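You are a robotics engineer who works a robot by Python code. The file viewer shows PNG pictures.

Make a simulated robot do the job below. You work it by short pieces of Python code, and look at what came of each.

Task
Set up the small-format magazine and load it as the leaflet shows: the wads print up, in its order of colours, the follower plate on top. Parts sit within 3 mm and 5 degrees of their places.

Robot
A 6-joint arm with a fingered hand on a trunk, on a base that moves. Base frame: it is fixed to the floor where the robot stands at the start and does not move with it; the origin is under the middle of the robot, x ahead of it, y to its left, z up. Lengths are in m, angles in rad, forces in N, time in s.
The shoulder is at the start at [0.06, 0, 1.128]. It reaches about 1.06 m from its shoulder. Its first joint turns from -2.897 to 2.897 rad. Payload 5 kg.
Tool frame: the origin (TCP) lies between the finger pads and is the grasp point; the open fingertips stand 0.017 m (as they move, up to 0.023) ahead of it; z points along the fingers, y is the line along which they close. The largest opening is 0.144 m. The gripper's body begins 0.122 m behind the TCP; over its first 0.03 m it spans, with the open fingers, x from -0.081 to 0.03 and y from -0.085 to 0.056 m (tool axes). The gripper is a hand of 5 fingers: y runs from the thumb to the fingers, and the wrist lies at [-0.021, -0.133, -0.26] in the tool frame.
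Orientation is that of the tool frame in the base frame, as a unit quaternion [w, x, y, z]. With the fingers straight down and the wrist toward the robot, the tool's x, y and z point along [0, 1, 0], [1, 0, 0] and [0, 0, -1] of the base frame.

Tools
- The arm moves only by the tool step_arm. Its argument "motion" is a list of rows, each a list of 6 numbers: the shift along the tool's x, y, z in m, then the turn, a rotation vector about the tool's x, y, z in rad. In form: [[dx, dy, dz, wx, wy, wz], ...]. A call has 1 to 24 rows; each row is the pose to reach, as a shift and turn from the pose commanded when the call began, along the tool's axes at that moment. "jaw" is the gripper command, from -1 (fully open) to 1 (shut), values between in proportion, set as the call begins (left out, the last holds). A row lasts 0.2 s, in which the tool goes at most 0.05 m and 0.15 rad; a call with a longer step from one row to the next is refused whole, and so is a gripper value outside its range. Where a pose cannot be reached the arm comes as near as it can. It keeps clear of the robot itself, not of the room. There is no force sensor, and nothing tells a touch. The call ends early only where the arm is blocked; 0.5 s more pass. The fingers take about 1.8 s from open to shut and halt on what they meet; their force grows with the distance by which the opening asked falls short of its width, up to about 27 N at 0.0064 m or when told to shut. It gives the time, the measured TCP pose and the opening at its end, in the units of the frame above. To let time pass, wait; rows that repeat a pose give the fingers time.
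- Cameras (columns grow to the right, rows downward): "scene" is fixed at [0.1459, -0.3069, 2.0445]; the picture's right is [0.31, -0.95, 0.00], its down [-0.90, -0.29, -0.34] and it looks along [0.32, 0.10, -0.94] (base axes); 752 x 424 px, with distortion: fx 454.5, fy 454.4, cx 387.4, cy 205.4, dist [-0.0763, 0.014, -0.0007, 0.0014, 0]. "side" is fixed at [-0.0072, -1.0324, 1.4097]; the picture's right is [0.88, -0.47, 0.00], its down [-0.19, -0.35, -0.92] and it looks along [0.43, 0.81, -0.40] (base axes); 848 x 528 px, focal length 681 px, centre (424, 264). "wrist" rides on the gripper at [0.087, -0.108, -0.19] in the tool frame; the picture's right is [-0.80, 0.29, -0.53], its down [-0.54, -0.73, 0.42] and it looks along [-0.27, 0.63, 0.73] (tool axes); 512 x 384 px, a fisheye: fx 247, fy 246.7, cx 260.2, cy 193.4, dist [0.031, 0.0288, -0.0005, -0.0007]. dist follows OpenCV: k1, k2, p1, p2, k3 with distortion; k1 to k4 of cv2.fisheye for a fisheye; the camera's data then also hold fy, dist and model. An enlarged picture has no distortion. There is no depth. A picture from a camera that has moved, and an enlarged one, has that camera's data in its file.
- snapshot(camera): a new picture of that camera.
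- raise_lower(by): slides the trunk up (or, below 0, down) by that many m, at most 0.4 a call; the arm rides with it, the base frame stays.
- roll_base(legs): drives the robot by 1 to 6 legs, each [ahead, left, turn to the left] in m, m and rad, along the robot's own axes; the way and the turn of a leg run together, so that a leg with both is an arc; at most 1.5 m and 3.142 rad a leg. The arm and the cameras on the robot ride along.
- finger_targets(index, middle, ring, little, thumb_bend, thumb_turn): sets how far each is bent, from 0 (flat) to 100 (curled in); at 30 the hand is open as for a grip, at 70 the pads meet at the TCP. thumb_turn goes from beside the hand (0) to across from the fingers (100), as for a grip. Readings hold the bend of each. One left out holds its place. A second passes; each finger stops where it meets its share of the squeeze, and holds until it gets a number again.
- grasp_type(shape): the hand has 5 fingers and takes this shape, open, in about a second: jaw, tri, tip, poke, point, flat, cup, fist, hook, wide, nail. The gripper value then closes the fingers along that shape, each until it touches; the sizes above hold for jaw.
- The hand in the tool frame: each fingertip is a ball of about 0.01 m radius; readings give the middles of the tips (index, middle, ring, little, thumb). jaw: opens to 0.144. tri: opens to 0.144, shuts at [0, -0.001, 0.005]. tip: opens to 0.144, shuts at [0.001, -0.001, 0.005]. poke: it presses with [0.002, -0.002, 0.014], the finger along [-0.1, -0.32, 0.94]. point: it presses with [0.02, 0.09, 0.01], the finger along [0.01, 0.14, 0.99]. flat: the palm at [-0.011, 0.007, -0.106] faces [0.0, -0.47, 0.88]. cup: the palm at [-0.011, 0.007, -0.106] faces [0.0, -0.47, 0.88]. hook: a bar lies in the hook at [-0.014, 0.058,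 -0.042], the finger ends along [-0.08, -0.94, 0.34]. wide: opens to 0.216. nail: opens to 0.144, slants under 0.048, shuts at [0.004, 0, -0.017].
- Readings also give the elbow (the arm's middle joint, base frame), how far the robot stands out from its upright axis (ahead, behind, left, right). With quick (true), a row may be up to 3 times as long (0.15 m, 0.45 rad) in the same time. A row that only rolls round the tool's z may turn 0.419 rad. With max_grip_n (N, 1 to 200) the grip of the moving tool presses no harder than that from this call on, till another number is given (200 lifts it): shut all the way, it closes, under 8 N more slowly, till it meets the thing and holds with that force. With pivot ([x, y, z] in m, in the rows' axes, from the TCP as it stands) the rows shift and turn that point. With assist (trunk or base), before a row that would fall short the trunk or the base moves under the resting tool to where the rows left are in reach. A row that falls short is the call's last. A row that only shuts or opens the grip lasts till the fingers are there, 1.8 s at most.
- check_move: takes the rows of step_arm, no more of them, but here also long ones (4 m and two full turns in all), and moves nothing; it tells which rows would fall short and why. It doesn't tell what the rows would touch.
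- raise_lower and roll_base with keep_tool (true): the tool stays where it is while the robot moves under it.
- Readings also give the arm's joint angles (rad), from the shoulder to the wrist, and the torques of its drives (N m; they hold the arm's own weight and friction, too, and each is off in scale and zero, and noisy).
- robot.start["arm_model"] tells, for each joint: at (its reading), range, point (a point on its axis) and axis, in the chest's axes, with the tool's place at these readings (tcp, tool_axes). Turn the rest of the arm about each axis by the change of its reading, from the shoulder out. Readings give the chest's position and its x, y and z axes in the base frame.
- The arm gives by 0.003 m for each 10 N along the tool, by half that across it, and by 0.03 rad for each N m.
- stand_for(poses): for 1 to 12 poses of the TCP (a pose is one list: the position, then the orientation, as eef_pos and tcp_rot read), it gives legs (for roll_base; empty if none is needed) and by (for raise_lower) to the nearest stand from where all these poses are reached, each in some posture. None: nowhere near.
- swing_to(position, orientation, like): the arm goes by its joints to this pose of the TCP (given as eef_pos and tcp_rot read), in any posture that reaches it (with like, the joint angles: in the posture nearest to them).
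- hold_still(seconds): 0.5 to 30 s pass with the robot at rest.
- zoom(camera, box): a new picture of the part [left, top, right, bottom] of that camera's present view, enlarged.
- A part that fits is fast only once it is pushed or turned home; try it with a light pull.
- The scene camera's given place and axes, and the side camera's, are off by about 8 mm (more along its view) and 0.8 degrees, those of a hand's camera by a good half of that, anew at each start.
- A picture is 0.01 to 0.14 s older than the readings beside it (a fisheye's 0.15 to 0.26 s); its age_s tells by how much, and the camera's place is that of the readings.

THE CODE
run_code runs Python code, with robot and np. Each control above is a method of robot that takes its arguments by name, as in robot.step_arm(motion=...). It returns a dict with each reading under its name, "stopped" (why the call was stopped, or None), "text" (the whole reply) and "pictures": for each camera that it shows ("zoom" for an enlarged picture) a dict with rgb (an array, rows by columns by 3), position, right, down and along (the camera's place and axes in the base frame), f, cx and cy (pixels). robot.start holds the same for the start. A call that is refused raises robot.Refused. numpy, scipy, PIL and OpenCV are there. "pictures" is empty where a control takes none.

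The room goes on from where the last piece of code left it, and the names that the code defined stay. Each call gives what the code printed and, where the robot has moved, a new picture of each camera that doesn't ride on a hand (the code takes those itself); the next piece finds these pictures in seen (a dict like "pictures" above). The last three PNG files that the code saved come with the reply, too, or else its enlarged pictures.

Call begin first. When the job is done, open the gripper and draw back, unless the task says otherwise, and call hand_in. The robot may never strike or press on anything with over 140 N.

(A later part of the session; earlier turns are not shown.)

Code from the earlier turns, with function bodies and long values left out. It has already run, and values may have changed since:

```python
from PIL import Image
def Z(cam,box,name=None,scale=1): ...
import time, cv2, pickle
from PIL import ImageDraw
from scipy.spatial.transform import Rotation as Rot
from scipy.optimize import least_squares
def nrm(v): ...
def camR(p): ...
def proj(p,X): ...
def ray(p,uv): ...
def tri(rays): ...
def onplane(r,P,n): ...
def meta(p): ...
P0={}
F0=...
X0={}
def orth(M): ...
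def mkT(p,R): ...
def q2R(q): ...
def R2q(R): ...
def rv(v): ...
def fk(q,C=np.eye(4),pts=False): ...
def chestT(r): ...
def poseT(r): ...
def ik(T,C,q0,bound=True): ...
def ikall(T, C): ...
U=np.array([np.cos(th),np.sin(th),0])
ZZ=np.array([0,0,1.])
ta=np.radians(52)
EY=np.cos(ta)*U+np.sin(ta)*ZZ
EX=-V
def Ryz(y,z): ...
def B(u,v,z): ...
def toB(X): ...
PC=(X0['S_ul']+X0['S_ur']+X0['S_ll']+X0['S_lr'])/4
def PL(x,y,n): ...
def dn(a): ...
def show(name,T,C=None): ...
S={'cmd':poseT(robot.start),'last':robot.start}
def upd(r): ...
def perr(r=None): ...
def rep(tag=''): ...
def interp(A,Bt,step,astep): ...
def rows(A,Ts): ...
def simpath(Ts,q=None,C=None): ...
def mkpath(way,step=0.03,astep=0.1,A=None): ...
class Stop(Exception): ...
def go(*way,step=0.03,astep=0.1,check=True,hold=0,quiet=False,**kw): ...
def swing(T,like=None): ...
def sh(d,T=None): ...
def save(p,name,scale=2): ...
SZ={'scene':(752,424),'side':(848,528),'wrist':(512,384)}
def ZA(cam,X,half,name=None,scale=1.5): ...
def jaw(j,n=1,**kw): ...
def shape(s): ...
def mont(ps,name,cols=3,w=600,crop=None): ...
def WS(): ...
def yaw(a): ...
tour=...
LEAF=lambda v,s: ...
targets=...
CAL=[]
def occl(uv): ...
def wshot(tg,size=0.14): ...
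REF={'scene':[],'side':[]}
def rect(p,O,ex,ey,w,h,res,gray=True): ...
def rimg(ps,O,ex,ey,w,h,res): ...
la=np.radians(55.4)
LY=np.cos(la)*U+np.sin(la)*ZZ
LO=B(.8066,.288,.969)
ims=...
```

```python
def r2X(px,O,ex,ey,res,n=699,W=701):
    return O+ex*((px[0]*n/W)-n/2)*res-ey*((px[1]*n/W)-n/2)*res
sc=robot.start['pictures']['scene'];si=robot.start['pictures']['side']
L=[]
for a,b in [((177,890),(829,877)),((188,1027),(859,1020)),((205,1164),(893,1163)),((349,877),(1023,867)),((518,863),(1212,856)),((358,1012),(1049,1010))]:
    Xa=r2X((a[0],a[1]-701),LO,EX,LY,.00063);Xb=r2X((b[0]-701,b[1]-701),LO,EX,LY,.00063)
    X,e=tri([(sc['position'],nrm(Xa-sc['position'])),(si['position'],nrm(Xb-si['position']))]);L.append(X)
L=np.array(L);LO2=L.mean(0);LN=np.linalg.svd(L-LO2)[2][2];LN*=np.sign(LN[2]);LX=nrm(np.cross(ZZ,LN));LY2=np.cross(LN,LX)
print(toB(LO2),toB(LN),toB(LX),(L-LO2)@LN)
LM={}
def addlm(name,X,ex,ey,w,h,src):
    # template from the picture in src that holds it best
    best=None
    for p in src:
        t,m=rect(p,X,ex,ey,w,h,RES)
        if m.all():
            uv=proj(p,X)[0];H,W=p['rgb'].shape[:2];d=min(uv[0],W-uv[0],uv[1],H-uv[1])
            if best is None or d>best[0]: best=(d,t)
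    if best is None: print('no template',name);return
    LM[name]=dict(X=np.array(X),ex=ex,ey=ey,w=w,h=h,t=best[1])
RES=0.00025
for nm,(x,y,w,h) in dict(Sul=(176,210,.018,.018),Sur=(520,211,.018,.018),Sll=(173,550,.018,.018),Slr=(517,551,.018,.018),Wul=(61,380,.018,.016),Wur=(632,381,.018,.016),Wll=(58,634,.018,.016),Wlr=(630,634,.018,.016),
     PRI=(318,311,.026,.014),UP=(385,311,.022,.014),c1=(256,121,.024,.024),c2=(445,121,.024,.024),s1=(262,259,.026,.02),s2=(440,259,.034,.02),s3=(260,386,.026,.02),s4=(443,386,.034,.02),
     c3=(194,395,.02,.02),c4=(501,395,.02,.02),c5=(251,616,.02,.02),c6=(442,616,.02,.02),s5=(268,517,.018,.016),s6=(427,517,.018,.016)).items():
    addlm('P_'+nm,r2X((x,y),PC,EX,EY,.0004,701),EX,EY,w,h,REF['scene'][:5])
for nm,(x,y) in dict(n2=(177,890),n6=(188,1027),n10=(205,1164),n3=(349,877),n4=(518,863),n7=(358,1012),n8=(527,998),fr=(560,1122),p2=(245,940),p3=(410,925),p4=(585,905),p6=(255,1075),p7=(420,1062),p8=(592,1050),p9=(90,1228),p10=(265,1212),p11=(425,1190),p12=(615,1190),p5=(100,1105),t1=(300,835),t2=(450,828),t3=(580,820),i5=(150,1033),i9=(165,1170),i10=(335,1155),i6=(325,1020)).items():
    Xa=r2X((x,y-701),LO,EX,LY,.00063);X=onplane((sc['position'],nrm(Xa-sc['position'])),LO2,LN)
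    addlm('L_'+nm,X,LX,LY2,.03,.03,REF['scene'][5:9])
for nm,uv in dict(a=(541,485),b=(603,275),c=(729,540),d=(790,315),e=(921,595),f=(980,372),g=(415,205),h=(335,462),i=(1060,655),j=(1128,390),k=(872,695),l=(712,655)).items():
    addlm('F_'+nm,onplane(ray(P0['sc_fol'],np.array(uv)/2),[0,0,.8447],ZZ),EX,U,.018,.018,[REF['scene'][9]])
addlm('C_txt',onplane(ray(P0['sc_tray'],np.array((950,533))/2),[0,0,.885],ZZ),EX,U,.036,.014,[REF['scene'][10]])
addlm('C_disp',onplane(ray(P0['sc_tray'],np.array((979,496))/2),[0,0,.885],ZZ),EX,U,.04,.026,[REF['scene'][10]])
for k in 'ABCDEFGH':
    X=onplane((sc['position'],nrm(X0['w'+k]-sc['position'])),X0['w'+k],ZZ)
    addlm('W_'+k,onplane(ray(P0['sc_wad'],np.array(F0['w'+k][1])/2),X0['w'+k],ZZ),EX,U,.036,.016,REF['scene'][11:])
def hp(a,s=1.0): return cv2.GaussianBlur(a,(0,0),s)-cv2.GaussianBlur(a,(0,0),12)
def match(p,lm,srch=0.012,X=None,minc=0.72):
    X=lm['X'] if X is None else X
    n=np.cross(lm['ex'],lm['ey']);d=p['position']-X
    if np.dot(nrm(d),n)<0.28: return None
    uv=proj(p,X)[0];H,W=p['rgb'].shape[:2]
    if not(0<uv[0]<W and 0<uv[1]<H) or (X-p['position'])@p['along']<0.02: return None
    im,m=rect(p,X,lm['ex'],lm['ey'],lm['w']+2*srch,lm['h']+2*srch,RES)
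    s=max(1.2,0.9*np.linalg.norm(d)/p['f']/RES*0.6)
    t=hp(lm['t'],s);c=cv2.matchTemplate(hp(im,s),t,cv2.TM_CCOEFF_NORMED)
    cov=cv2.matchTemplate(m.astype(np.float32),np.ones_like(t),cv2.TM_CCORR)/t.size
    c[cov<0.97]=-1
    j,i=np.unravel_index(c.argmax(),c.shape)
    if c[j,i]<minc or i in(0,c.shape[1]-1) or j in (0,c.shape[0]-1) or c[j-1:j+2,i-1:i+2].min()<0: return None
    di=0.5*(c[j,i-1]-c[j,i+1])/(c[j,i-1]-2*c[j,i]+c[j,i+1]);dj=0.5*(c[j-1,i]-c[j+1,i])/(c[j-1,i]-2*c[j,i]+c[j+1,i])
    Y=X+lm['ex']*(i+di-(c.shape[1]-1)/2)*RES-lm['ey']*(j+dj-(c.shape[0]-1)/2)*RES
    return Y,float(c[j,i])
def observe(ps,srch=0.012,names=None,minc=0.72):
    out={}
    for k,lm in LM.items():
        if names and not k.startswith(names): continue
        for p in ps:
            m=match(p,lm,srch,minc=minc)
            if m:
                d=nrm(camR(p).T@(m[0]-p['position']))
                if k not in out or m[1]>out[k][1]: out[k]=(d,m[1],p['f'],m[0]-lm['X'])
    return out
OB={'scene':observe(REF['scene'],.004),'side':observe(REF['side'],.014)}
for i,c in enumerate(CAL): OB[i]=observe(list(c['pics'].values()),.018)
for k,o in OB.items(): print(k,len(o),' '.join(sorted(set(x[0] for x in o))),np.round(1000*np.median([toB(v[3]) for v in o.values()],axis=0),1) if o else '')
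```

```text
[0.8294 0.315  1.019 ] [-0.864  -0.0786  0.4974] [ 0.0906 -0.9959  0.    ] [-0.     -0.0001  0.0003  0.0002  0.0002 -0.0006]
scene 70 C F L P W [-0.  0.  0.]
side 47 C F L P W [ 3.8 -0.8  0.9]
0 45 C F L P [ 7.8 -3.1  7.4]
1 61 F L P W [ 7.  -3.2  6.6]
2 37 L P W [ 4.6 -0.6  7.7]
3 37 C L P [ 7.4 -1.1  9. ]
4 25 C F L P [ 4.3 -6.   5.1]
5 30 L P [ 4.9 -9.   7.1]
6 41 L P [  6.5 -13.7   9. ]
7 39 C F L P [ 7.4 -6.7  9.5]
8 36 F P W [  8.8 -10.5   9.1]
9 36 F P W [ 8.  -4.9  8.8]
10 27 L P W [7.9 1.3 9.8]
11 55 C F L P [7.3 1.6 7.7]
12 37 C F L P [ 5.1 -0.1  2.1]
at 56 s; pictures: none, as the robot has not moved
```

```python
def camT(p): return mkT(p['position'],camR(p))
Ms=[np.linalg.inv(c['T'])@camT(c['w']) for c in CAL]
CN=mkT(np.mean([m[:3,3] for m in Ms],axis=0),orth(np.mean([m[:3,:3] for m in Ms],axis=0)))
print(CN,np.std([m[:3,3] for m in Ms],axis=0))
def dT(x): return mkT(x[:3],rv(x[3:6]))
names=list(LM);nI={k:i for i,k in enumerate(names)};nC=len(CAL)
obs=[(ck,nI[k],v[0],v[2]) for ck,o in OB.items() for k,v in o.items()]
Tm=[camT(c['w'])@np.linalg.inv(CN) for c in CAL]
def cams(x):
    d={'scene':camT(sc)@dT(x[0:6]),'side':camT(si)@dT(x[6:12])}
    for i in range(nC): d[i]=Tm[i]@dT(x[18+6*i:24+6*i])@CN@dT(x[12:18])
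    return d
o0=18+6*nC;X00=np.array([LM[k]['X'] for k in names])
grp={ck:(np.array([o[1] for o in obs if o[0]==ck]),np.array([o[2] for o in obs if o[0]==ck])) for ck in OB}
def resid(x,raw=False):
    cs=cams(x);XX=X00+x[o0:].reshape(-1,3);r=[];rr={}
    for ck,(ii,dd) in grp.items():
        T=cs[ck];c=(XX[ii]-T[:3,3])@T[:3,:3];dist=np.linalg.norm(c,axis=1,keepdims=True)
        e=(c-dd*dist);rr[ck]=e;r.append(e.ravel()/0.00015)
    if raw: return rr
    pr=[x[0:12]/np.tile([.008]*3+[.014]*3,2),x[12:18]/np.array([.004]*3+[.008]*3),x[18:o0]/np.tile([.0008]*3+[.0026]*3,nC),x[o0:]/0.03]
    return np.concatenate(r+pr)
s=least_squares(resid,np.zeros(o0+3*len(names)),loss='soft_l1',f_scale=1.5,x_scale=0.001,max_nfev=40)
x=s.x;print(s.cost,s.nfev)
for k,e in resid(x,True).items(): n_=np.linalg.norm(e,axis=1)*1000;print(k,np.median(n_).round(3),n_.max().round(2),(n_>.6).sum())
print(x[:18].reshape(3,6)*[1000,1000,1000,57.3,57.3,57.3]);print(x[18:o0].reshape(-1,6)*[1000,1000,1000,57.3,57.3,57.3])
XB=X00+x[o0:].reshape(-1,3)
for g in 'PLFCW':
    Pp=np.array([XB[nI[k]] for k in names if k[0]==g]);c=Pp.mean(0);n=np.linalg.svd(Pp-c)[2][2];n*=np.sign(n[2]);print(g,toB(c),toB(n),((Pp-c)@n*1000).round(2))
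```

```text
[[-0.7963 -0.5428 -0.2668  0.0869]
 [ 0.2845 -0.7254  0.6268 -0.1083]
 [-0.5338  0.4232  0.7321 -0.1899]
 [ 0.      0.      0.      1.    ]] [0.0007 0.001  0.0009]
116.49489295179892 34
scene 0.086 0.27 0
side 0.038 0.17 0
0 0.027 0.24 0
1 0.039 0.28 0
2 0.029 0.12 0
3 0.036 0.1 0
4 0.084 0.26 0
5 0.051 0.19 0
6 0.056 0.2 0
7 0.051 0.2 0
8 0.065 0.35 0
9 0.064 0.2 0
10 0.034 0.08 0
11 0.052 0.33 0
12 0.082 0.68 1
[[-3.2191 -1.7516  2.2263  0.0947  0.6176 -1.0504]
 [-2.7899  1.2081 -5.1909  0.216   0.127  -0.4549]
 [ 0.3569  3.1433 -1.6566 -0.0659  0.2102 -0.0034]]
[[ 0.4313 -0.3814  0.7366 -0.0577  0.0731 -0.0008]
 [ 1.0363  0.3068 -0.8707  0.1366  0.1568 -0.0997]
 [-0.2494 -0.2086 -0.84    0.0796 -0.0988  0.0907]
 [ 0.1803 -0.7098  1.189  -0.0144 -0.0999 -0.0391]
 [-0.4491 -0.0983 -0.9741 -0.1418 -0.0418  0.0372]
 [ 0.3431  0.2861  0.1879 -0.0096 -0.0677 -0.0395]
 [-0.2398 -0.5131  0.3752  0.0296 -0.0779 -0.1136]
 [-0.3455  1.174  -0.5847 -0.0708  0.036  -0.0086]
 [-0.0858 -0.714   0.2547  0.1138 -0.1897 -0.0167]
 [ 0.5187  0.3688  0.8008 -0.2129  0.0921  0.1213]
 [-1.2968  0.5466  1.2945 -0.0309  0.0687  0.051 ]
 [ 1.1553 -0.8143 -0.6363  0.3792  0.1005  0.0418]
 [-1.2505  0.792  -0.6839 -0.0878  0.0189 -0.0196]]
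P [ 0.6842 -0.0886  1.0092] [-0.7879 -0.0144  0.6157] [-0.05  0.03 -0.02 -0.03 -0.02  0.04  0.    0.   -0.01  0.03  0.   -0.02  0.04 -0.04  0.04 -0.07  0.02  0.01 -0.01 -0.05  0.08  0.02]
L [0.8104 0.2759 0.9959] [-0.8602 -0.0999  0.5001] [-0.06 -0.01  0.03  0.03 -0.05  0.01 -0.02 -0.05 -0.04  0.04  0.02 -0.04 -0.05 -0.09  0.03  0.04 -0.01  0.05  0.01 -0.01  0.07  0.07 -0.02  0.01  0.01  0.02]
F [ 0.4805 -0.0296  0.8531] [0.0004 0.0006 1.    ] [ 0.07  0.02  0.15  0.04  0.1  -0.21 -0.07  0.01  0.03  0.1  -0.16 -0.08]
C [0.5772 0.1747 0.8945] [ 0.0005 -0.0019  1.    ] [-0. -0.]
W [ 0.5955 -0.3888  1.0545] [-0.0048  0.0053  1.    ] [ 0.71  0.2  -0.28 -0.63 -0.37 -0.79  0.41  0.75]
at 56 s; pictures: none, as the robot has not moved
```

```python
XS=x.copy();cs=cams(x)
CT={'scene':cs['scene'],'side':cs['side']};CW=CN@dT(x[12:18])
TT=[cs[i]@np.linalg.inv(CW) for i in range(nC)]
for k in names: LM[k]['X']=XB[nI[k]]
for i,c in enumerate(CAL):
    F=fk(c['q'],c['C'])
    print(i,'true-cmd',(toB(TT[i][:3,3]-c['cmd'][:3,3])*1000).round(1),np.degrees(toB(Rot.from_matrix(TT[i][:3,:3]@c['cmd'][:3,:3].T).as_rotvec())).round(2),
      'true-read',(toB(TT[i][:3,3]-c['T'][:3,3])*1000).round(1),'true-fk',(toB(TT[i][:3,3]-F[:3,3])*1000).round(1))
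def fitG(As,Bs):
    def f(g):
        G=dT(g);return np.concatenate([np.r_[((G@a)[:3,3]-b[:3,3])/0.0005,Rot.from_matrix((G@a)[:3,:3]@b[:3,:3].T).as_rotvec()/0.002] for a,b in zip(As,Bs)])
    s=least_squares(f,np.zeros(6));return dT(s.x),s.x,s.fun.reshape(-1,6)*[.5,.5,.5,.115,.115,.115]
G,g,rs=fitG([c['cmd'] for c in CAL],TT);print(g*[1000,1000,1000,57.3,57.3,57.3]);print(rs.round(2))
```

```text
0 true-cmd [ 1.2  1.9 -3.6] [ 0.02  0.21 -0.17] true-read [ 1.1  1.  -0.3] true-fk [-0.5 -0.5  1.1]
1 true-cmd [ 2.   2.  -2.7] [ 0.2   0.45 -0.11] true-read [ 0.6 -0.4  0.2] true-fk [-1.  -1.1  0.4]
2 true-cmd [ 0.7  1.6 -4.2] [-0.12  0.18  0.03] true-read [-1.3 -0.9  0.7] true-fk [-1.6 -1.6  0.5]
3 true-cmd [ 0.9  0.8 -3.9] [ 0.02  0.31 -0.01] true-read [ 0.3  0.5 -0.2] true-fk [-1.1 -0.4 -0.6]
4 true-cmd [ 2.2  1.4 -3.1] [-0.09 -0.15 -0.18] true-read [-0.   0.3 -0.5] true-fk [-0.  -2.3  1. ]
5 true-cmd [ 1.6  1.5 -2.8] [-0.31  0.04 -0.03] true-read [-0.   0.3 -0.4] true-fk [ 0.2 -0.9  0.1]
6 true-cmd [ 1.6  2.  -2.9] [-0.18  0.31  0.09] true-read [-0.5  0.4 -0.4] true-fk [-1.  -1.1 -0. ]
7 true-cmd [ 2.   0.8 -1.9] [-0.1   0.06 -0.07] true-read [-0.4 -0.9 -0.7] true-fk [-1.1 -1.  -0.1]
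8 true-cmd [ 3.1  1.2 -3.1] [0.39 0.18 0.14] true-read [ 0.3  0.4 -1.3] true-fk [-1.   0.2 -0.4]
9 true-cmd [ 0.9  0.2 -3.9] [-0.03  0.03 -0.22] true-read [-1.2  0.6 -0.8] true-fk [ 0.6 -0.4 -1.4]
10 true-cmd [ 1.3 -0.7 -1.4] [-0.1  -0.06 -0.12] true-read [-1.2 -1.  -0.5] true-fk [ 0.4 -1.6 -1.3]
11 true-cmd [ 0.6  2.  -0.9] [-0.18  0.4  -0.09] true-read [-1.2  1.5  0.4] true-fk [ 0.  -0.5  0.6]
12 true-cmd [ 2.1  0.3 -2.8] [ 0.05  0.33 -0.08] true-read [1.1 1.4 2.8] true-fk [ 1.1 -0.4  1.4]
[-1.4474  1.5253 -1.1604  0.0131  0.1814 -0.0676]
[[ 0.16 -0.7   1.09 -0.07 -0.02  0.1 ]
 [-0.7  -0.68 -0.08 -0.31 -0.19  0.04]
 [ 0.69 -0.68  1.21  0.08 -0.02 -0.1 ]
 [ 0.71  0.05  0.83 -0.09 -0.11 -0.06]
 [-0.63 -0.16 -0.08  0.14  0.3   0.11]
 [-0.07 -0.41 -0.34  0.3   0.05 -0.04]
 [-0.16 -0.99 -0.26  0.1  -0.17 -0.16]
 [-0.23  0.45 -1.02  0.1   0.1   0.  ]
 [-1.45  0.41  0.29 -0.41  0.12 -0.21]
 [ 0.84  0.78  1.17  0.03  0.14  0.15]
 [ 0.56  1.9  -1.12  0.12  0.21  0.05]
 [ 0.64 -1.   -1.77  0.07 -0.25  0.03]
 [-0.37  1.03  0.08 -0.13 -0.12  0.02]]
at 56 s; pictures: none, as the robot has not moved
```

```python
S['cmd']=G@S['cmd']
def setT(p,T):
    q=dict(p);q['position']=T[:3,3].copy();q['right'],q['down'],q['along']=T[:3,0].copy(),T[:3,1].copy(),T[:3,2].copy();return q
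for cam in REF: REF[cam]=[setT(p,CT[cam]) for p in REF[cam]]
for k in P0: P0[k]=setT(P0[k],CT['scene' if k[:2]=='sc' else 'side'])
for i,c in enumerate(CAL):
    c['pics']={k:setT(p,cs[i]) for k,p in c['pics'].items()};c['w']=setT(c['w'],cs[i])
Pp=np.array([LM[k]['X'] for k in names if k[0]=='P']);c=Pp.mean(0);n=np.linalg.svd(Pp-c)[2][2];n*=np.sign(n[2])
th=np.arctan2(-n[1],-n[0]);print(np.degrees(th),np.degrees(np.arccos(n[2])))
U=np.array([np.cos(th),np.sin(th),0]);V=np.array([-np.sin(th),np.cos(th),0]);BM=np.array([U,V,ZZ]).T
N=-np.sin(ta)*U+np.cos(ta)*ZZ;EY=np.cos(ta)*U+np.sin(ta)*ZZ;EX=-V;PM=np.array([EX,EY,N]).T
X1={}
for k,(g_,a,b) in F0.items():
    X,e=tri([ray(P0['sc_'+g_],np.array(a)/2),ray(P0['si_'+g_],np.array(b)/2)]);X1[k]=X
PC=(X1['S_ul']+X1['S_ur']+X1['S_ll']+X1['S_lr'])/4;PC=PC-N*((PC-c)@N)
def toP(X): return (np.array(X)-PC)@PM
for k,X in X1.items(): print(k,(toP(X)*1000).round(1) if k[0] in 'SWs' else (toB(X)*1000).round(1))
print(toB(PC))
# re-cut the templates in the corrected frames
old=dict(LM);LM={}
LP=np.array([old[k]['X'] for k in names if k[0]=='L']);LO2=LP.mean(0);LN=np.linalg.svd(LP-LO2)[2][2];LN*=np.sign(LN[2]);LX=nrm(np.cross(ZZ,LN));LY2=np.cross(LN,LX)
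for k,l in old.items():
    ex,ey={'P':(EX,EY),'L':(LX,LY2)}.get(k[0],(EX,U))
    X=l['X']
    if k[0]=='P': X=X-N*((X-PC)@N)
    if k[0]=='L': X=X-LN*((X-LO2)@LN)
    addlm(k,X,ex,ey,l['w'],l['h'],REF['scene'][:5] if k[0]=='P' else REF['scene'][5:])
def grid(im,res,step=0.01,c=(255,0,0)):
    I=Image.fromarray(im);d=ImageDraw.Draw(I);H,W=im.shape[:2];s_=step/res
    for i in range(-40,41):
        x_=W//2+i*s_;y_=H//2+i*s_
        for j in range(-40,41):
            yy=H//2+j*s_
            if 0<=x_<W and 0<=yy<H: d.line([x_-2,yy,x_+2,yy],fill=c);d.line([x_,yy-2,x_,yy+2],fill=c)
    d.ellipse([W//2-4,H//2-4,W//2+4,H//2+4],outline=(0,255,0))
    return np.array(I)
ims=[]
for (a,b) in ((-.0495,.0675),(.0495,.0675),(-.0495,-.0675),(.0495,-.0675),(-.102,.0795),(.102,.0795)):
    for src in (REF['scene'][:5],[CAL[1]['pics']['plate']]):
        ims.append(grid(rimg(src,PL(a,b,0),EX,EY,.034,.034,.0001),.0001,.005))
mont(ims,'a.png',4,341)
```

```text
-15.511562090054754 51.99753255616819
S_ul [-48.9  67.1  -0.4]
S_ur [49.3 67.1 -0.3]
S_ll [-49.4 -66.9  -1. ]
S_lr [ 48.9 -67.3  -0.5]
W_ul [-93.9  -7.7  -0. ]
W_ur [93.9 -7.8 -0.4]
W_ll [ -93.9 -107.8   -0.3]
sqL [-99.6  79.4  -0.4]
sqR [102.2  79.1  -0.4]
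sc_ul [-117.6   32.5    0.6]
sc_ll [-117.7  -62.7    0.4]
sc_ur [118.3  32.2   0.7]
sc_lr [118.  -62.8   0.6]
tip1 [659.5 273.1 904.8]
tip2 [659.6 231.7 904.6]
tip3 [659.7 190.  904.5]
tip4 [659.9 148.1 904.3]
ypin [579.3 243.2 938.5]
pin1 [485.9 437.8 876.4]
pin2 [482.  393.  876.5]
pin3 [482.  348.4 876.3]
pin4 [481.7 303.2 876.3]
end1 [668.8 439.4 874.7]
end2 [665.2 395.3 873.9]
end3 [664.6 349.  875.1]
cnt_c1 [552.  140.7 895.8]
cnt_c2 [606.2 140.8 895.1]
cnt_c3 [606.2 184.6 894. ]
cnt_c4 [552.6 184.3 894.2]
y_c1 [557.8 226.3 929.7]
y_c2 [601.8 225.6 930.1]
y_c3 [602.  260.  929.8]
y_c4 [558.  260.8 930.1]
knob [487.4 -31.5 882.1]
fol_c [446.    5.8 853.6]
fol_d [462.2 -42.1 853.6]
fol_e [479.1 -90.5 853.3]
wA [ 461.2 -326.3 1054.9]
wB [ 545.4 -325.6 1054.4]
wC [ 630.6 -326.  1054.2]
wD [ 715.1 -326.1 1054.3]
wE [ 461.6 -472.4 1053.7]
wF [ 544.7 -473.7 1054.3]
wG [ 629.9 -473.6 1054.1]
wH [ 715.3 -473.6 1054.1]
[ 0.6914 -0.1007  1.0207]
at 56 s; pictures: a.png
```

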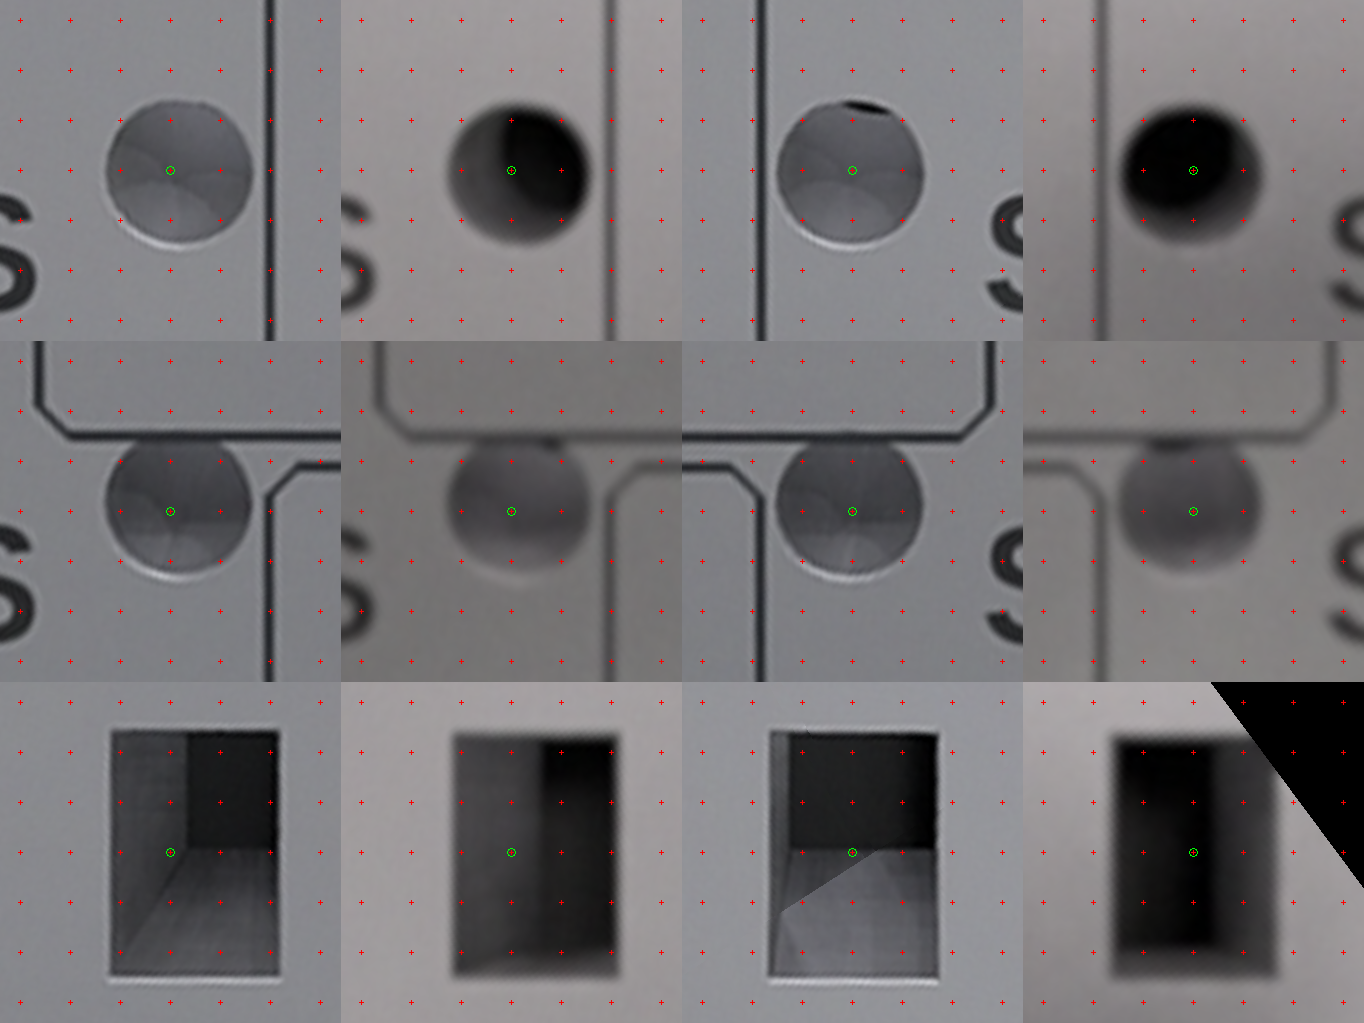

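```python
PC=PL(.0003,0,-.0004)
HOLE={'ul':(-.049,.0671),'ur':(.049,.0671),'ll':(-.049,-.0671),'lr':(.049,-.0671)}
SOCK={'L':(-.0998,.0791),'R':(.1018,.0791)}
def ZC(cam,X,half=None,name=None,scale=1.5):
    half=half or {'scene':63,'side':71}[cam]
    base=setT(robot.start['pictures'][cam],CT[cam]);c=proj(base,X)[0];W,H=SZ[cam];hh=half*H/W
    x0=int(round(np.clip(c[0]-half,0,W-2*half)));y0=int(round(np.clip(c[1]-hh,0,H-2*hh)))
    return setT(Z(cam,[x0,y0,int(x0+2*half),int(y0+round(2*hh))],name,scale),CT[cam])
tr=[ZC('scene',B(.575,.37,.875),80),ZC('side',B(.575,.37,.875))]
a=grid(rimg(tr[:1],B(.575,.37,.876),EX,U,.2,.22,.00025),.00025)
b=grid(rimg([CAL[5]['pics']['rods']],B(.575,.37,.876),EX,U,.2,.22,.00025),.00025)
mont([a,b],'a.png',2,801)
c_=grid(rimg(tr[1:],B(.575,.3032,.876),U,ZZ,.22,.06,.00015),.00015)
d_=grid(rimg([REF['side'][6]],B(.6596,.19,.885),U,ZZ,.22,.07,.00015),.00015)
mont([c_,d_],'b.png',1,1467)
```

```text
at 56 s; pictures: a.png, b.png
```

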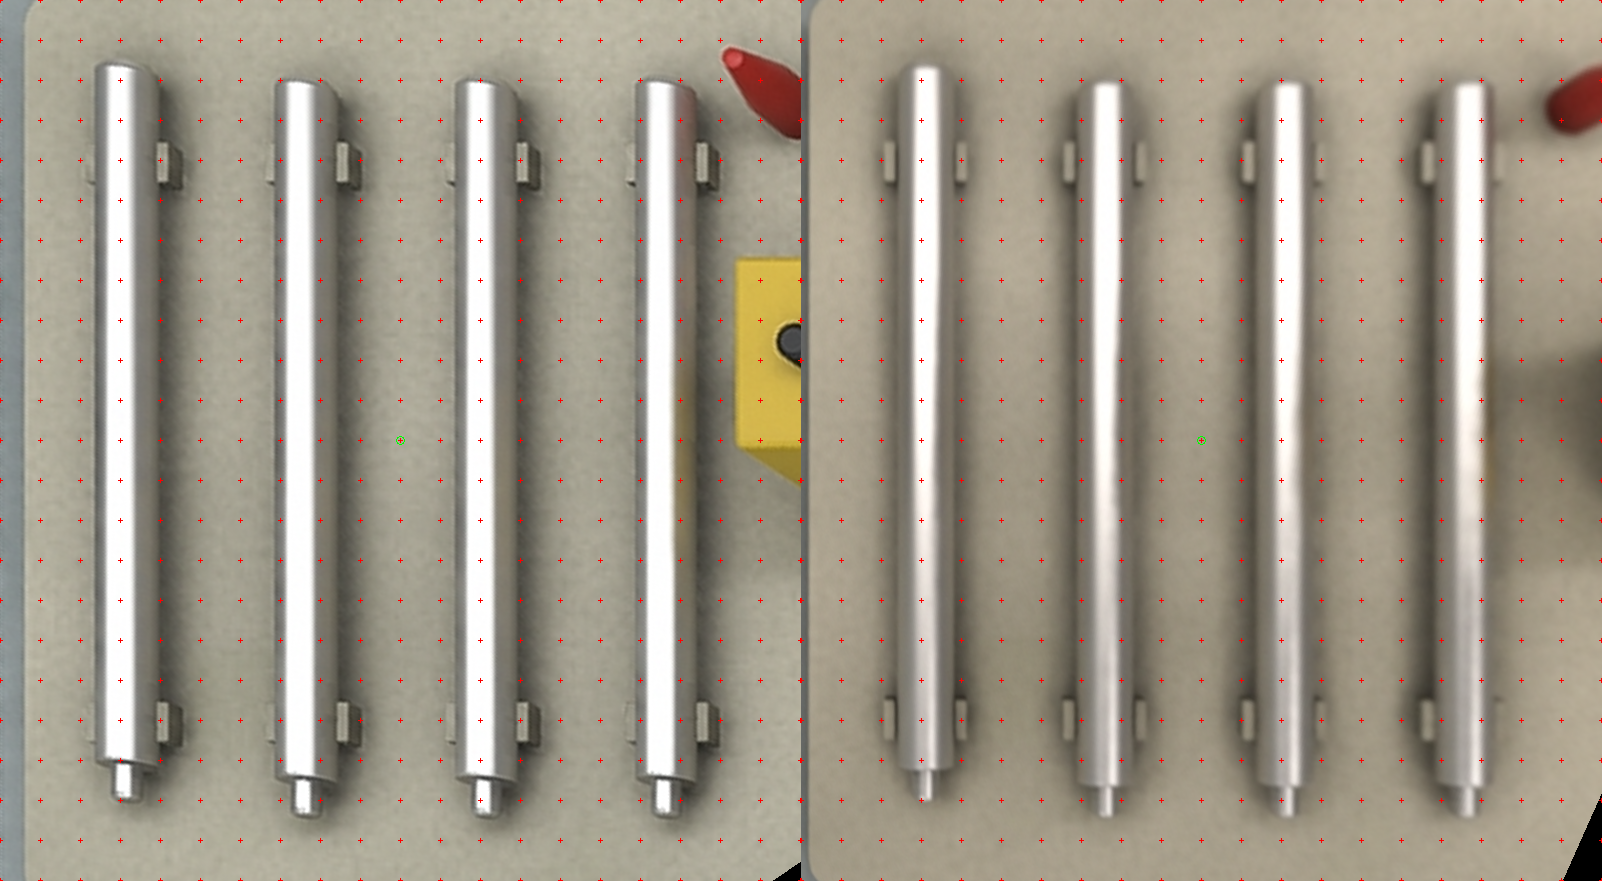

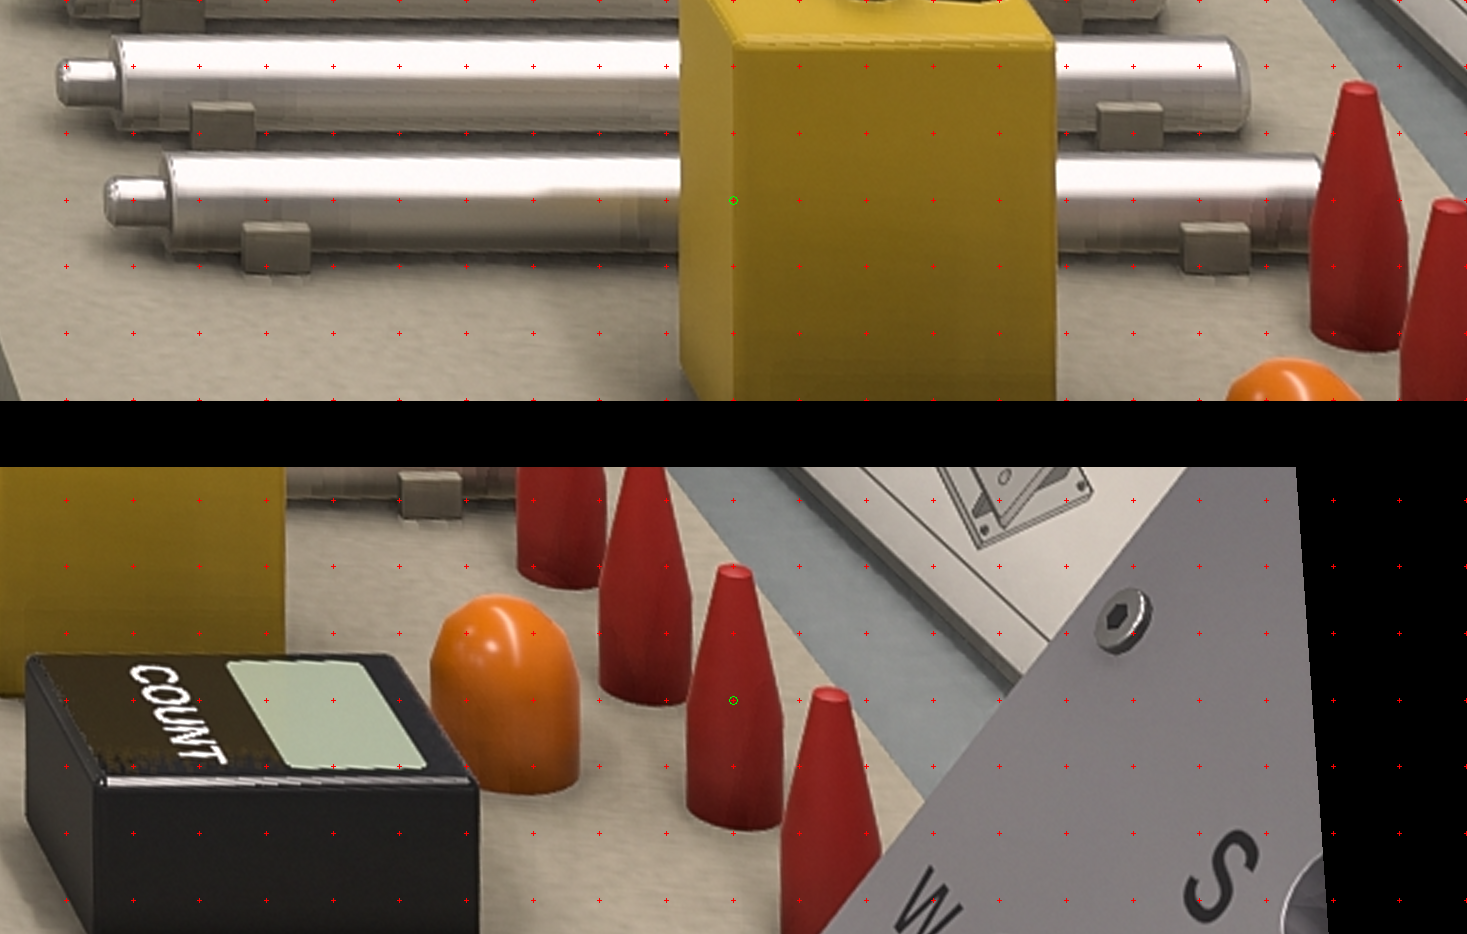

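```python
ROD={1:(.4388,.6685),2:(.3939,.6645),3:(.3488,.6645),4:(.3039,.6645)}  # v, u of thick end
ZT=0.8687
def Rrod(phi):
    p=np.radians(phi);return Ryz(np.cos(p)*EX+np.sin(p)*EY,-np.cos(p)*EY+np.sin(p)*EX)
for phi in (45,60,75):
    for h in ('lr','ll','ur','ul'):
        for n_ in (.08,.14):
            show(f'{phi} {h} {n_}',mkT(PL(*HOLE[h],n_),Rrod(phi)))
show('pick1',mkT(B(.565,.4388,.885),Ryz(-V,-ZZ)))
show('pick1 up',mkT(B(.565,.4388,1.0),Ryz(-V,-ZZ)))
```

```text
45 lr 0.08 
    [ 0.08  0.73  0.    1.64 -2.    2.08  1.03] elbow [0.32 0.07 1.37] wrist [0.63 0.13 1.1 ]
    [ 0.08  0.73  0.    1.64  2.55 -2.08 -0.71] elbow [0.32 0.07 1.37] wrist [0.63 0.13 1.1 ]
45 lr 0.14 
    [ 0.06  0.56  0.    1.82 -1.99  2.09  1.03] elbow [0.27 0.06 1.41] wrist [0.58 0.13 1.14]
    [ 0.06  0.56  0.    1.82  2.57 -2.09 -0.68] elbow [0.27 0.06 1.41] wrist [0.58 0.13 1.14]
45 ll 0.08 
    [-0.08  0.79  0.    1.53 -2.01  2.28  0.9 ] elbow [0.32 0.11 1.35] wrist [0.63 0.23 1.1 ]
    [-0.08  0.79  0.    1.53  2.78 -2.28 -0.59] elbow [0.32 0.11 1.35] wrist [0.63 0.23 1.1 ]
45 ll 0.14 
    [-0.11  0.62  0.    1.71 -2.    2.3   0.9 ] elbow [0.28 0.11 1.39] wrist [0.58 0.23 1.14]
    [-0.11  0.62  0.    1.71  2.83 -2.3  -0.56] elbow [0.28 0.11 1.39] wrist [0.58 0.23 1.14]
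45 ur 0.08 
    [ 0.1   0.77  0.    1.26 -2.12  2.18  0.63] elbow [0.33 0.06 1.35] wrist [0.71 0.13 1.21]
    [ 0.1   0.77  0.    1.26  2.55 -2.18 -0.98] elbow [0.33 0.06 1.35] wrist [0.71 0.13 1.21]
45 ur 0.14 
    [ 0.09  0.6   0.    1.45 -2.12  2.19  0.65] elbow [0.29 0.06 1.4 ] wrist [0.66 0.13 1.24]
    [ 0.09  0.6   0.    1.45  2.57 -2.19 -0.95] elbow [0.29 0.06 1.4 ] wrist [0.66 0.13 1.24]
45 ul 0.08 
    [-0.04  0.85  0.    1.13 -2.22  2.42  0.45] elbow [0.33 0.11 1.33] wrist [0.71 0.23 1.21]
    [-0.04  0.85  0.    1.13  2.76 -2.42 -0.85] elbow [0.33 0.11 1.33] wrist [0.71 0.23 1.21]
45 ul 0.14 
    [-0.06  0.67  0.    1.34 -2.22  2.44  0.47] elbow [0.29 0.1  1.38] wrist [0.66 0.23 1.24]
    [-0.06  0.67  0.    1.34  2.8  -2.44 -0.79] elbow [0.29 0.1  1.38] wrist [0.66 0.23 1.24]
60 lr 0.08 
    [ 0.03  0.76  0.    1.78 -2.25  2.16  1.12] elbow [0.32 0.08 1.36] wrist [0.58 0.14 1.04]
    [ 0.04  0.76  0.    1.78  2.4  -2.16 -0.51] elbow [0.32 0.08 1.36] wrist [0.58 0.14 1.04]
60 lr 0.14 
    [ 0.01  0.6   0.    1.96 -2.24  2.18  1.12] elbow [0.28 0.08 1.4 ] wrist [0.53 0.14 1.08]
    [ 0.01  0.6   0.    1.96  2.44 -2.18 -0.49] elbow [0.28 0.08 1.4 ] wrist [0.53 0.14 1.08]
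60 ll 0.08 
    [-0.13  0.82  0.    1.66 -2.24  2.34  0.96] elbow [0.32 0.13 1.34] wrist [0.58 0.24 1.04]
    [-0.13  0.82  0.    1.66  2.64 -2.34 -0.44] elbow [0.32 0.13 1.34] wrist [0.58 0.24 1.04]
60 ll 0.14 
    [-0.17  0.66  0.    1.84 -2.22  2.37  0.96] elbow [0.28 0.12 1.38] wrist [0.53 0.24 1.08]
    [-0.17  0.66  0.    1.84  2.7  -2.37 -0.4 ] elbow [0.28 0.12 1.38] wrist [0.53 0.24 1.08]
60 ur 0.08 
    [ 0.07  0.74  0.    1.48 -2.32  2.15  0.8 ] elbow [0.32 0.07 1.36] wrist [0.66 0.14 1.15]
    [ 0.07  0.74  0.    1.48  2.32 -2.15 -0.85] elbow [0.32 0.07 1.36] wrist [0.66 0.14 1.15]
60 ur 0.14 
    [ 0.05  0.57  0.    1.66 -2.32  2.17  0.8 ] elbow [0.28 0.07 1.41] wrist [0.61 0.14 1.18]
    [ 0.05  0.57  0.    1.66  2.34 -2.17 -0.82] elbow [0.28 0.07 1.41] wrist [0.61 0.14 1.18]
60 ul 0.08 
    [-0.08  0.81  0.    1.36 -2.37  2.36  0.62] elbow [0.32 0.11 1.34] wrist [0.66 0.24 1.15]
    [-0.08  0.81  0.    1.36  2.53 -2.36 -0.77] elbow [0.32 0.11 1.34] wrist [0.66 0.24 1.15]
60 ul 0.14 
    [-0.11  0.64  0.    1.55 -2.38  2.4   0.61] elbow [0.28 0.11 1.39] wrist [0.61 0.24 1.18]
    [-0.11  0.64  0.    1.55  2.58 -2.4  -0.72] elbow [0.28 0.11 1.39] wrist [0.61 0.24 1.18]
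75 lr 0.08 
    [ 0.02  0.82  0.    1.9  -2.56  2.34  1.14] elbow [0.33 0.09 1.34] wrist [0.53 0.14 0.98]
    [ 0.03  0.82  0.    1.9   2.31 -2.34 -0.27] elbow [0.34 0.09 1.34] wrist [0.53 0.14 0.98]
75 lr 0.14 
    [-0.    0.67  0.    2.08 -2.55  2.36  1.14] elbow [0.3  0.08 1.38] wrist [0.49 0.14 1.02]
    [-0.    0.67  0.    2.08  2.36 -2.36 -0.23] elbow [0.3  0.08 1.38] wrist [0.49 0.14 1.02]
75 ll 0.08 
    [-0.16  0.87  0.    1.78 -2.52  2.48  0.96] elbow [0.33 0.14 1.33] wrist [0.53 0.23 0.98]
    [-0.16  0.87  0.    1.78  2.56 -2.48 -0.24] elbow [0.33 0.14 1.33] wrist [0.53 0.23 0.98]
75 ll 0.14 
    [-0.2   0.72  0.    1.96 -2.51  2.52  0.96] elbow [0.29 0.14 1.37] wrist [0.49 0.23 1.02]
    [-0.2   0.72  0.    1.96  2.64 -2.52 -0.18] elbow [0.29 0.14 1.37] wrist [0.49 0.23 1.02]
75 ur 0.08 
    [ 0.06  0.73  0.    1.67 -2.58  2.21  0.9 ] elbow [0.32 0.07 1.36] wrist [0.62 0.14 1.09]
    [ 0.06  0.73  0.    1.67  2.13 -2.21 -0.67] elbow [0.32 0.07 1.36] wrist [0.62 0.14 1.09]
75 ur 0.14 
    [ 0.04  0.57  0.    1.85 -2.58  2.23  0.9 ] elbow [0.27 0.07 1.41] wrist [0.57 0.14 1.12]
    [ 0.04  0.57  0.    1.85  2.16 -2.23 -0.65] elbow [0.27 0.07 1.41] wrist [0.57 0.14 1.12]
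75 ul 0.08 
    [-0.1   0.79  0.    1.56 -2.6   2.38  0.71] elbow [0.32 0.12 1.35] wrist [0.62 0.23 1.09]
    [-0.1   0.79  0.    1.56  2.34 -2.38 -0.63] elbow [0.32 0.12 1.35] wrist [0.62 0.23 1.09]
75 ul 0.14 
    [-0.13  0.63  0.    1.74 -2.6   2.43  0.7 ] elbow [0.28 0.11 1.39] wrist [0.57 0.23 1.12]
    [-0.13  0.63  0.    1.74  2.4  -2.43 -0.58] elbow [0.28 0.11 1.39] wrist [0.57 0.23 1.12]
pick1 
    [-0.58  1.14  0.    0.77 -2.8  -2.16  0.07] elbow [0.28 0.27 1.24] wrist [0.54 0.57 1.15]
    [-0.58  1.14  0.    0.77 -1.17  2.16  1.7 ] elbow [0.28 0.27 1.24] wrist [0.54 0.57 1.15]
pick1 up 
    [-0.58  1.05  0.    0.64 -2.59 -2.51  0.22] elbow [0.27 0.26 1.27] wrist [0.54 0.57 1.26]
    [-0.58  1.05  0.    0.64 -1.43  2.51  1.38] elbow [0.27 0.26 1.27] wrist [0.54 0.57 1.26]
at 56 s; pictures: none, as the robot has not moved
```

```python
HANDPOLY=np.array([(243,205),(275,155),(320,130),(345,120),(512,205),(512,384),(470,384),(395,305),(375,260),(300,302),(233,280),(233,252),(275,250),(262,235)],np.int32)
def inhand(uv): return cv2.pointPolygonTest(HANDPOLY,(float(uv[0]),float(uv[1])),True)>-6
def wraw():
    w=WS();Tr=camT(w)@np.linalg.inv(CN);return setT(w,Tr@CW),Tr
def wzoom(w,X,h=43):
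    uv=proj(w,X)[0] if len(X)==3 else X
    x0=int(np.clip(uv[0]-h,0,512-2*h));y0=int(np.clip(uv[1]-h,0,384-2*h))
    return setT(Z('wrist',[x0,y0,x0+2*h,y0+2*h]),camT(w))
def wloc(use=('P','L','F'),nz=2,verbose=True,h=70):
    w,Tr=wraw()
    cand=[]
    for k,l in LM.items():
        if not k.startswith(use): continue
        d=w['position']-l['X']
        if np.dot(nrm(d),np.cross(l['ex'],l['ey']))<0.3: continue
        uv=proj(w,l['X'])[0]
        if 25<uv[0]<490 and 10<uv[1]<374 and not inhand(uv): cand.append(uv)
    cand=np.array(cand);ps=[]
    for _ in range(nz):
        if len(cand)==0: break
        best=None
        for cx in range(h+20,512-h-20,15):
            for cy in range(h,384-h+1,15):
                m=(np.abs(cand-[cx,cy])<h-12).all(1);sco=m.sum()-0.002*np.hypot(cx-260,cy-193)
                if best is None or sco>best[0]: best=(sco,(cx,cy),m)
        if best[2].sum()==0: break
        ps.append(wzoom(w,best[1],h));cand=cand[~best[2]]
    o=observe(ps,.006,use,0.78)
    ks=list(o);T=Tr
    if len(ks)>=3:
        XX=np.array([LM[k]['X'] for k in ks]);dd=np.array([o[k][0] for k in ks])
        def f(x):
            Tc=Tr@dT(x)@CW;c=(XX-Tc[:3,3])@Tc[:3,:3];e=c-dd*np.linalg.norm(c,axis=1,keepdims=True)
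            return np.r_[e.ravel()/0.00008,x/np.array([.0008]*3+[.0026]*3)]
        s=least_squares(f,np.zeros(6),loss='soft_l1',f_scale=1.5,x_scale=.001);T=Tr@dT(s.x)
        res=np.median(np.linalg.norm(s.fun[:-6].reshape(-1,3),axis=1))*.08
    else: res=np.nan
    S['T']=T;S['w']=setT(w,T@CW);S['wps']=[setT(p,T@CW) for p in ps]
    if verbose: print(f'wloc n={len(ks)} res={res:.2f} true B',toB(T[:3,3]).round(4),'true-cmd mm',(toB(T[:3,3]-S['cmd'][:3,3])*1000).round(1),'deg',np.degrees(toB(Rot.from_matrix(T[:3,:3]@S['cmd'][:3,:3].T).as_rotvec())).round(2))
    return T
RP=Ryz(-V,-ZZ)
go(mkT(B(.52,.0,1.12),Ryz(U,-ZZ)))
way=[mkT(B(.56,.15,1.08),yaw(-60)@Ryz(U,-ZZ)),mkT(B(.565,.4388,.98),RP)]
ok,i,q,e,o=simpath(mkpath(way));print(ok,np.array(o)[:,4:].round(2))
```

```text
B [0.5191 0.0007 1.1194] err mm [-0.9  0.7 -0.6] deg [ 0.07  0.09 -0.34] open 0.0365 q [ 0.39 -0.31  0.    2.21 -0.06  0.7  -0.37] stop None
True [[-0.24  0.68 -0.08]
 [-0.43  0.7   0.21]
 [-0.6   0.74  0.47]
 [-0.74  0.81  0.68]
 [-0.85  0.9   0.86]
 [-0.94  0.99  1.  ]
 [-1.    1.08  1.11]
 [-1.04  1.18  1.21]
 [-1.07  1.28  1.29]
 [-1.1   1.37  1.35]
 [-1.11  1.47  1.41]
 [-1.12  1.53  1.46]
 [-1.13  1.59  1.5 ]
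 [-1.13  1.65  1.54]
 [-1.13  1.72  1.57]
 [-1.14  1.79  1.59]
 [-1.14  1.86  1.61]
 [-1.16  1.94  1.62]
 [-1.18  2.02  1.61]
 [-1.21  2.12  1.6 ]
 [-1.26  2.25  1.55]
 [-1.36  2.43  1.46]]
at 59 s; pictures: scene, side
```

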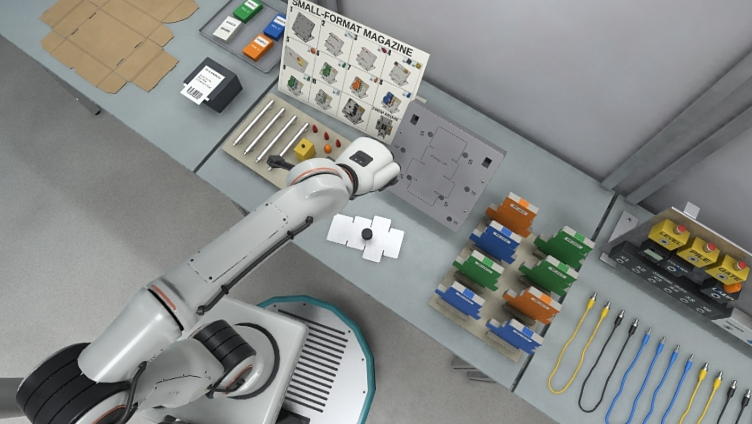

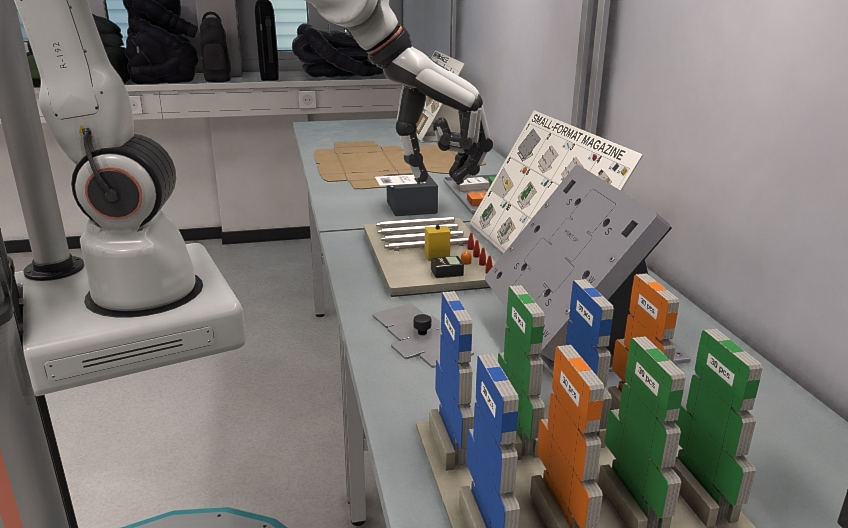

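```python
go(*way)
r=jaw(0.66,3);print(r['opening'],r['fingertips'])
go(mkT(B(.565,.4388,.92),RP),hold=2)
T=wloc()
r=S['last'];print(r['opening'],r['fingertips'])
p1=ZC('side',T[:3,3]-ZZ*.01,None,'a.png');p2=wzoom(S['w'],T[:3,3],55);save(p2,'b.png',1.5);save(S['w'],'c.png')
```

```text
B [0.563  0.4395 0.98  ] err mm [-2.   0.7  0. ] deg [-0.13  0.1  -0.  ] open 0.0365 q [-0.58  1.04  0.    0.7  -1.35  2.42  1.47] stop None
0.0239 [[0.0133, 0.0221, 0.006], [-0.0124, 0.0221, 0.0064], [-0.0348, -0.0102, -0.0787], [-0.0518, -0.0115, -0.0889], [0.0004, -0.0227, 0.0041]]
 B [0.5634 0.4377 0.9202] err mm [-1.6 -1.1  0.2] deg [-0.24  0.08 -0.12] open 0.0239 q [-0.58  1.08  0.    0.78 -1.22  2.23  1.64] stop None
wloc n=12 res=0.10 true B [0.5653 0.4382 0.9211] true-cmd mm [ 0.3 -0.6  1.1] deg [-0.42  0.2  -0.04]
0.0239 [[0.0133, 0.0221, 0.006], [-0.0124, 0.0221, 0.0064], [-0.0348, -0.0102, -0.0787], [-0.0518, -0.0115, -0.0889], [0.0004, -0.0227, 0.0041]]
at 67 s; pictures: scene, side, a.png, b.png, c.png
```

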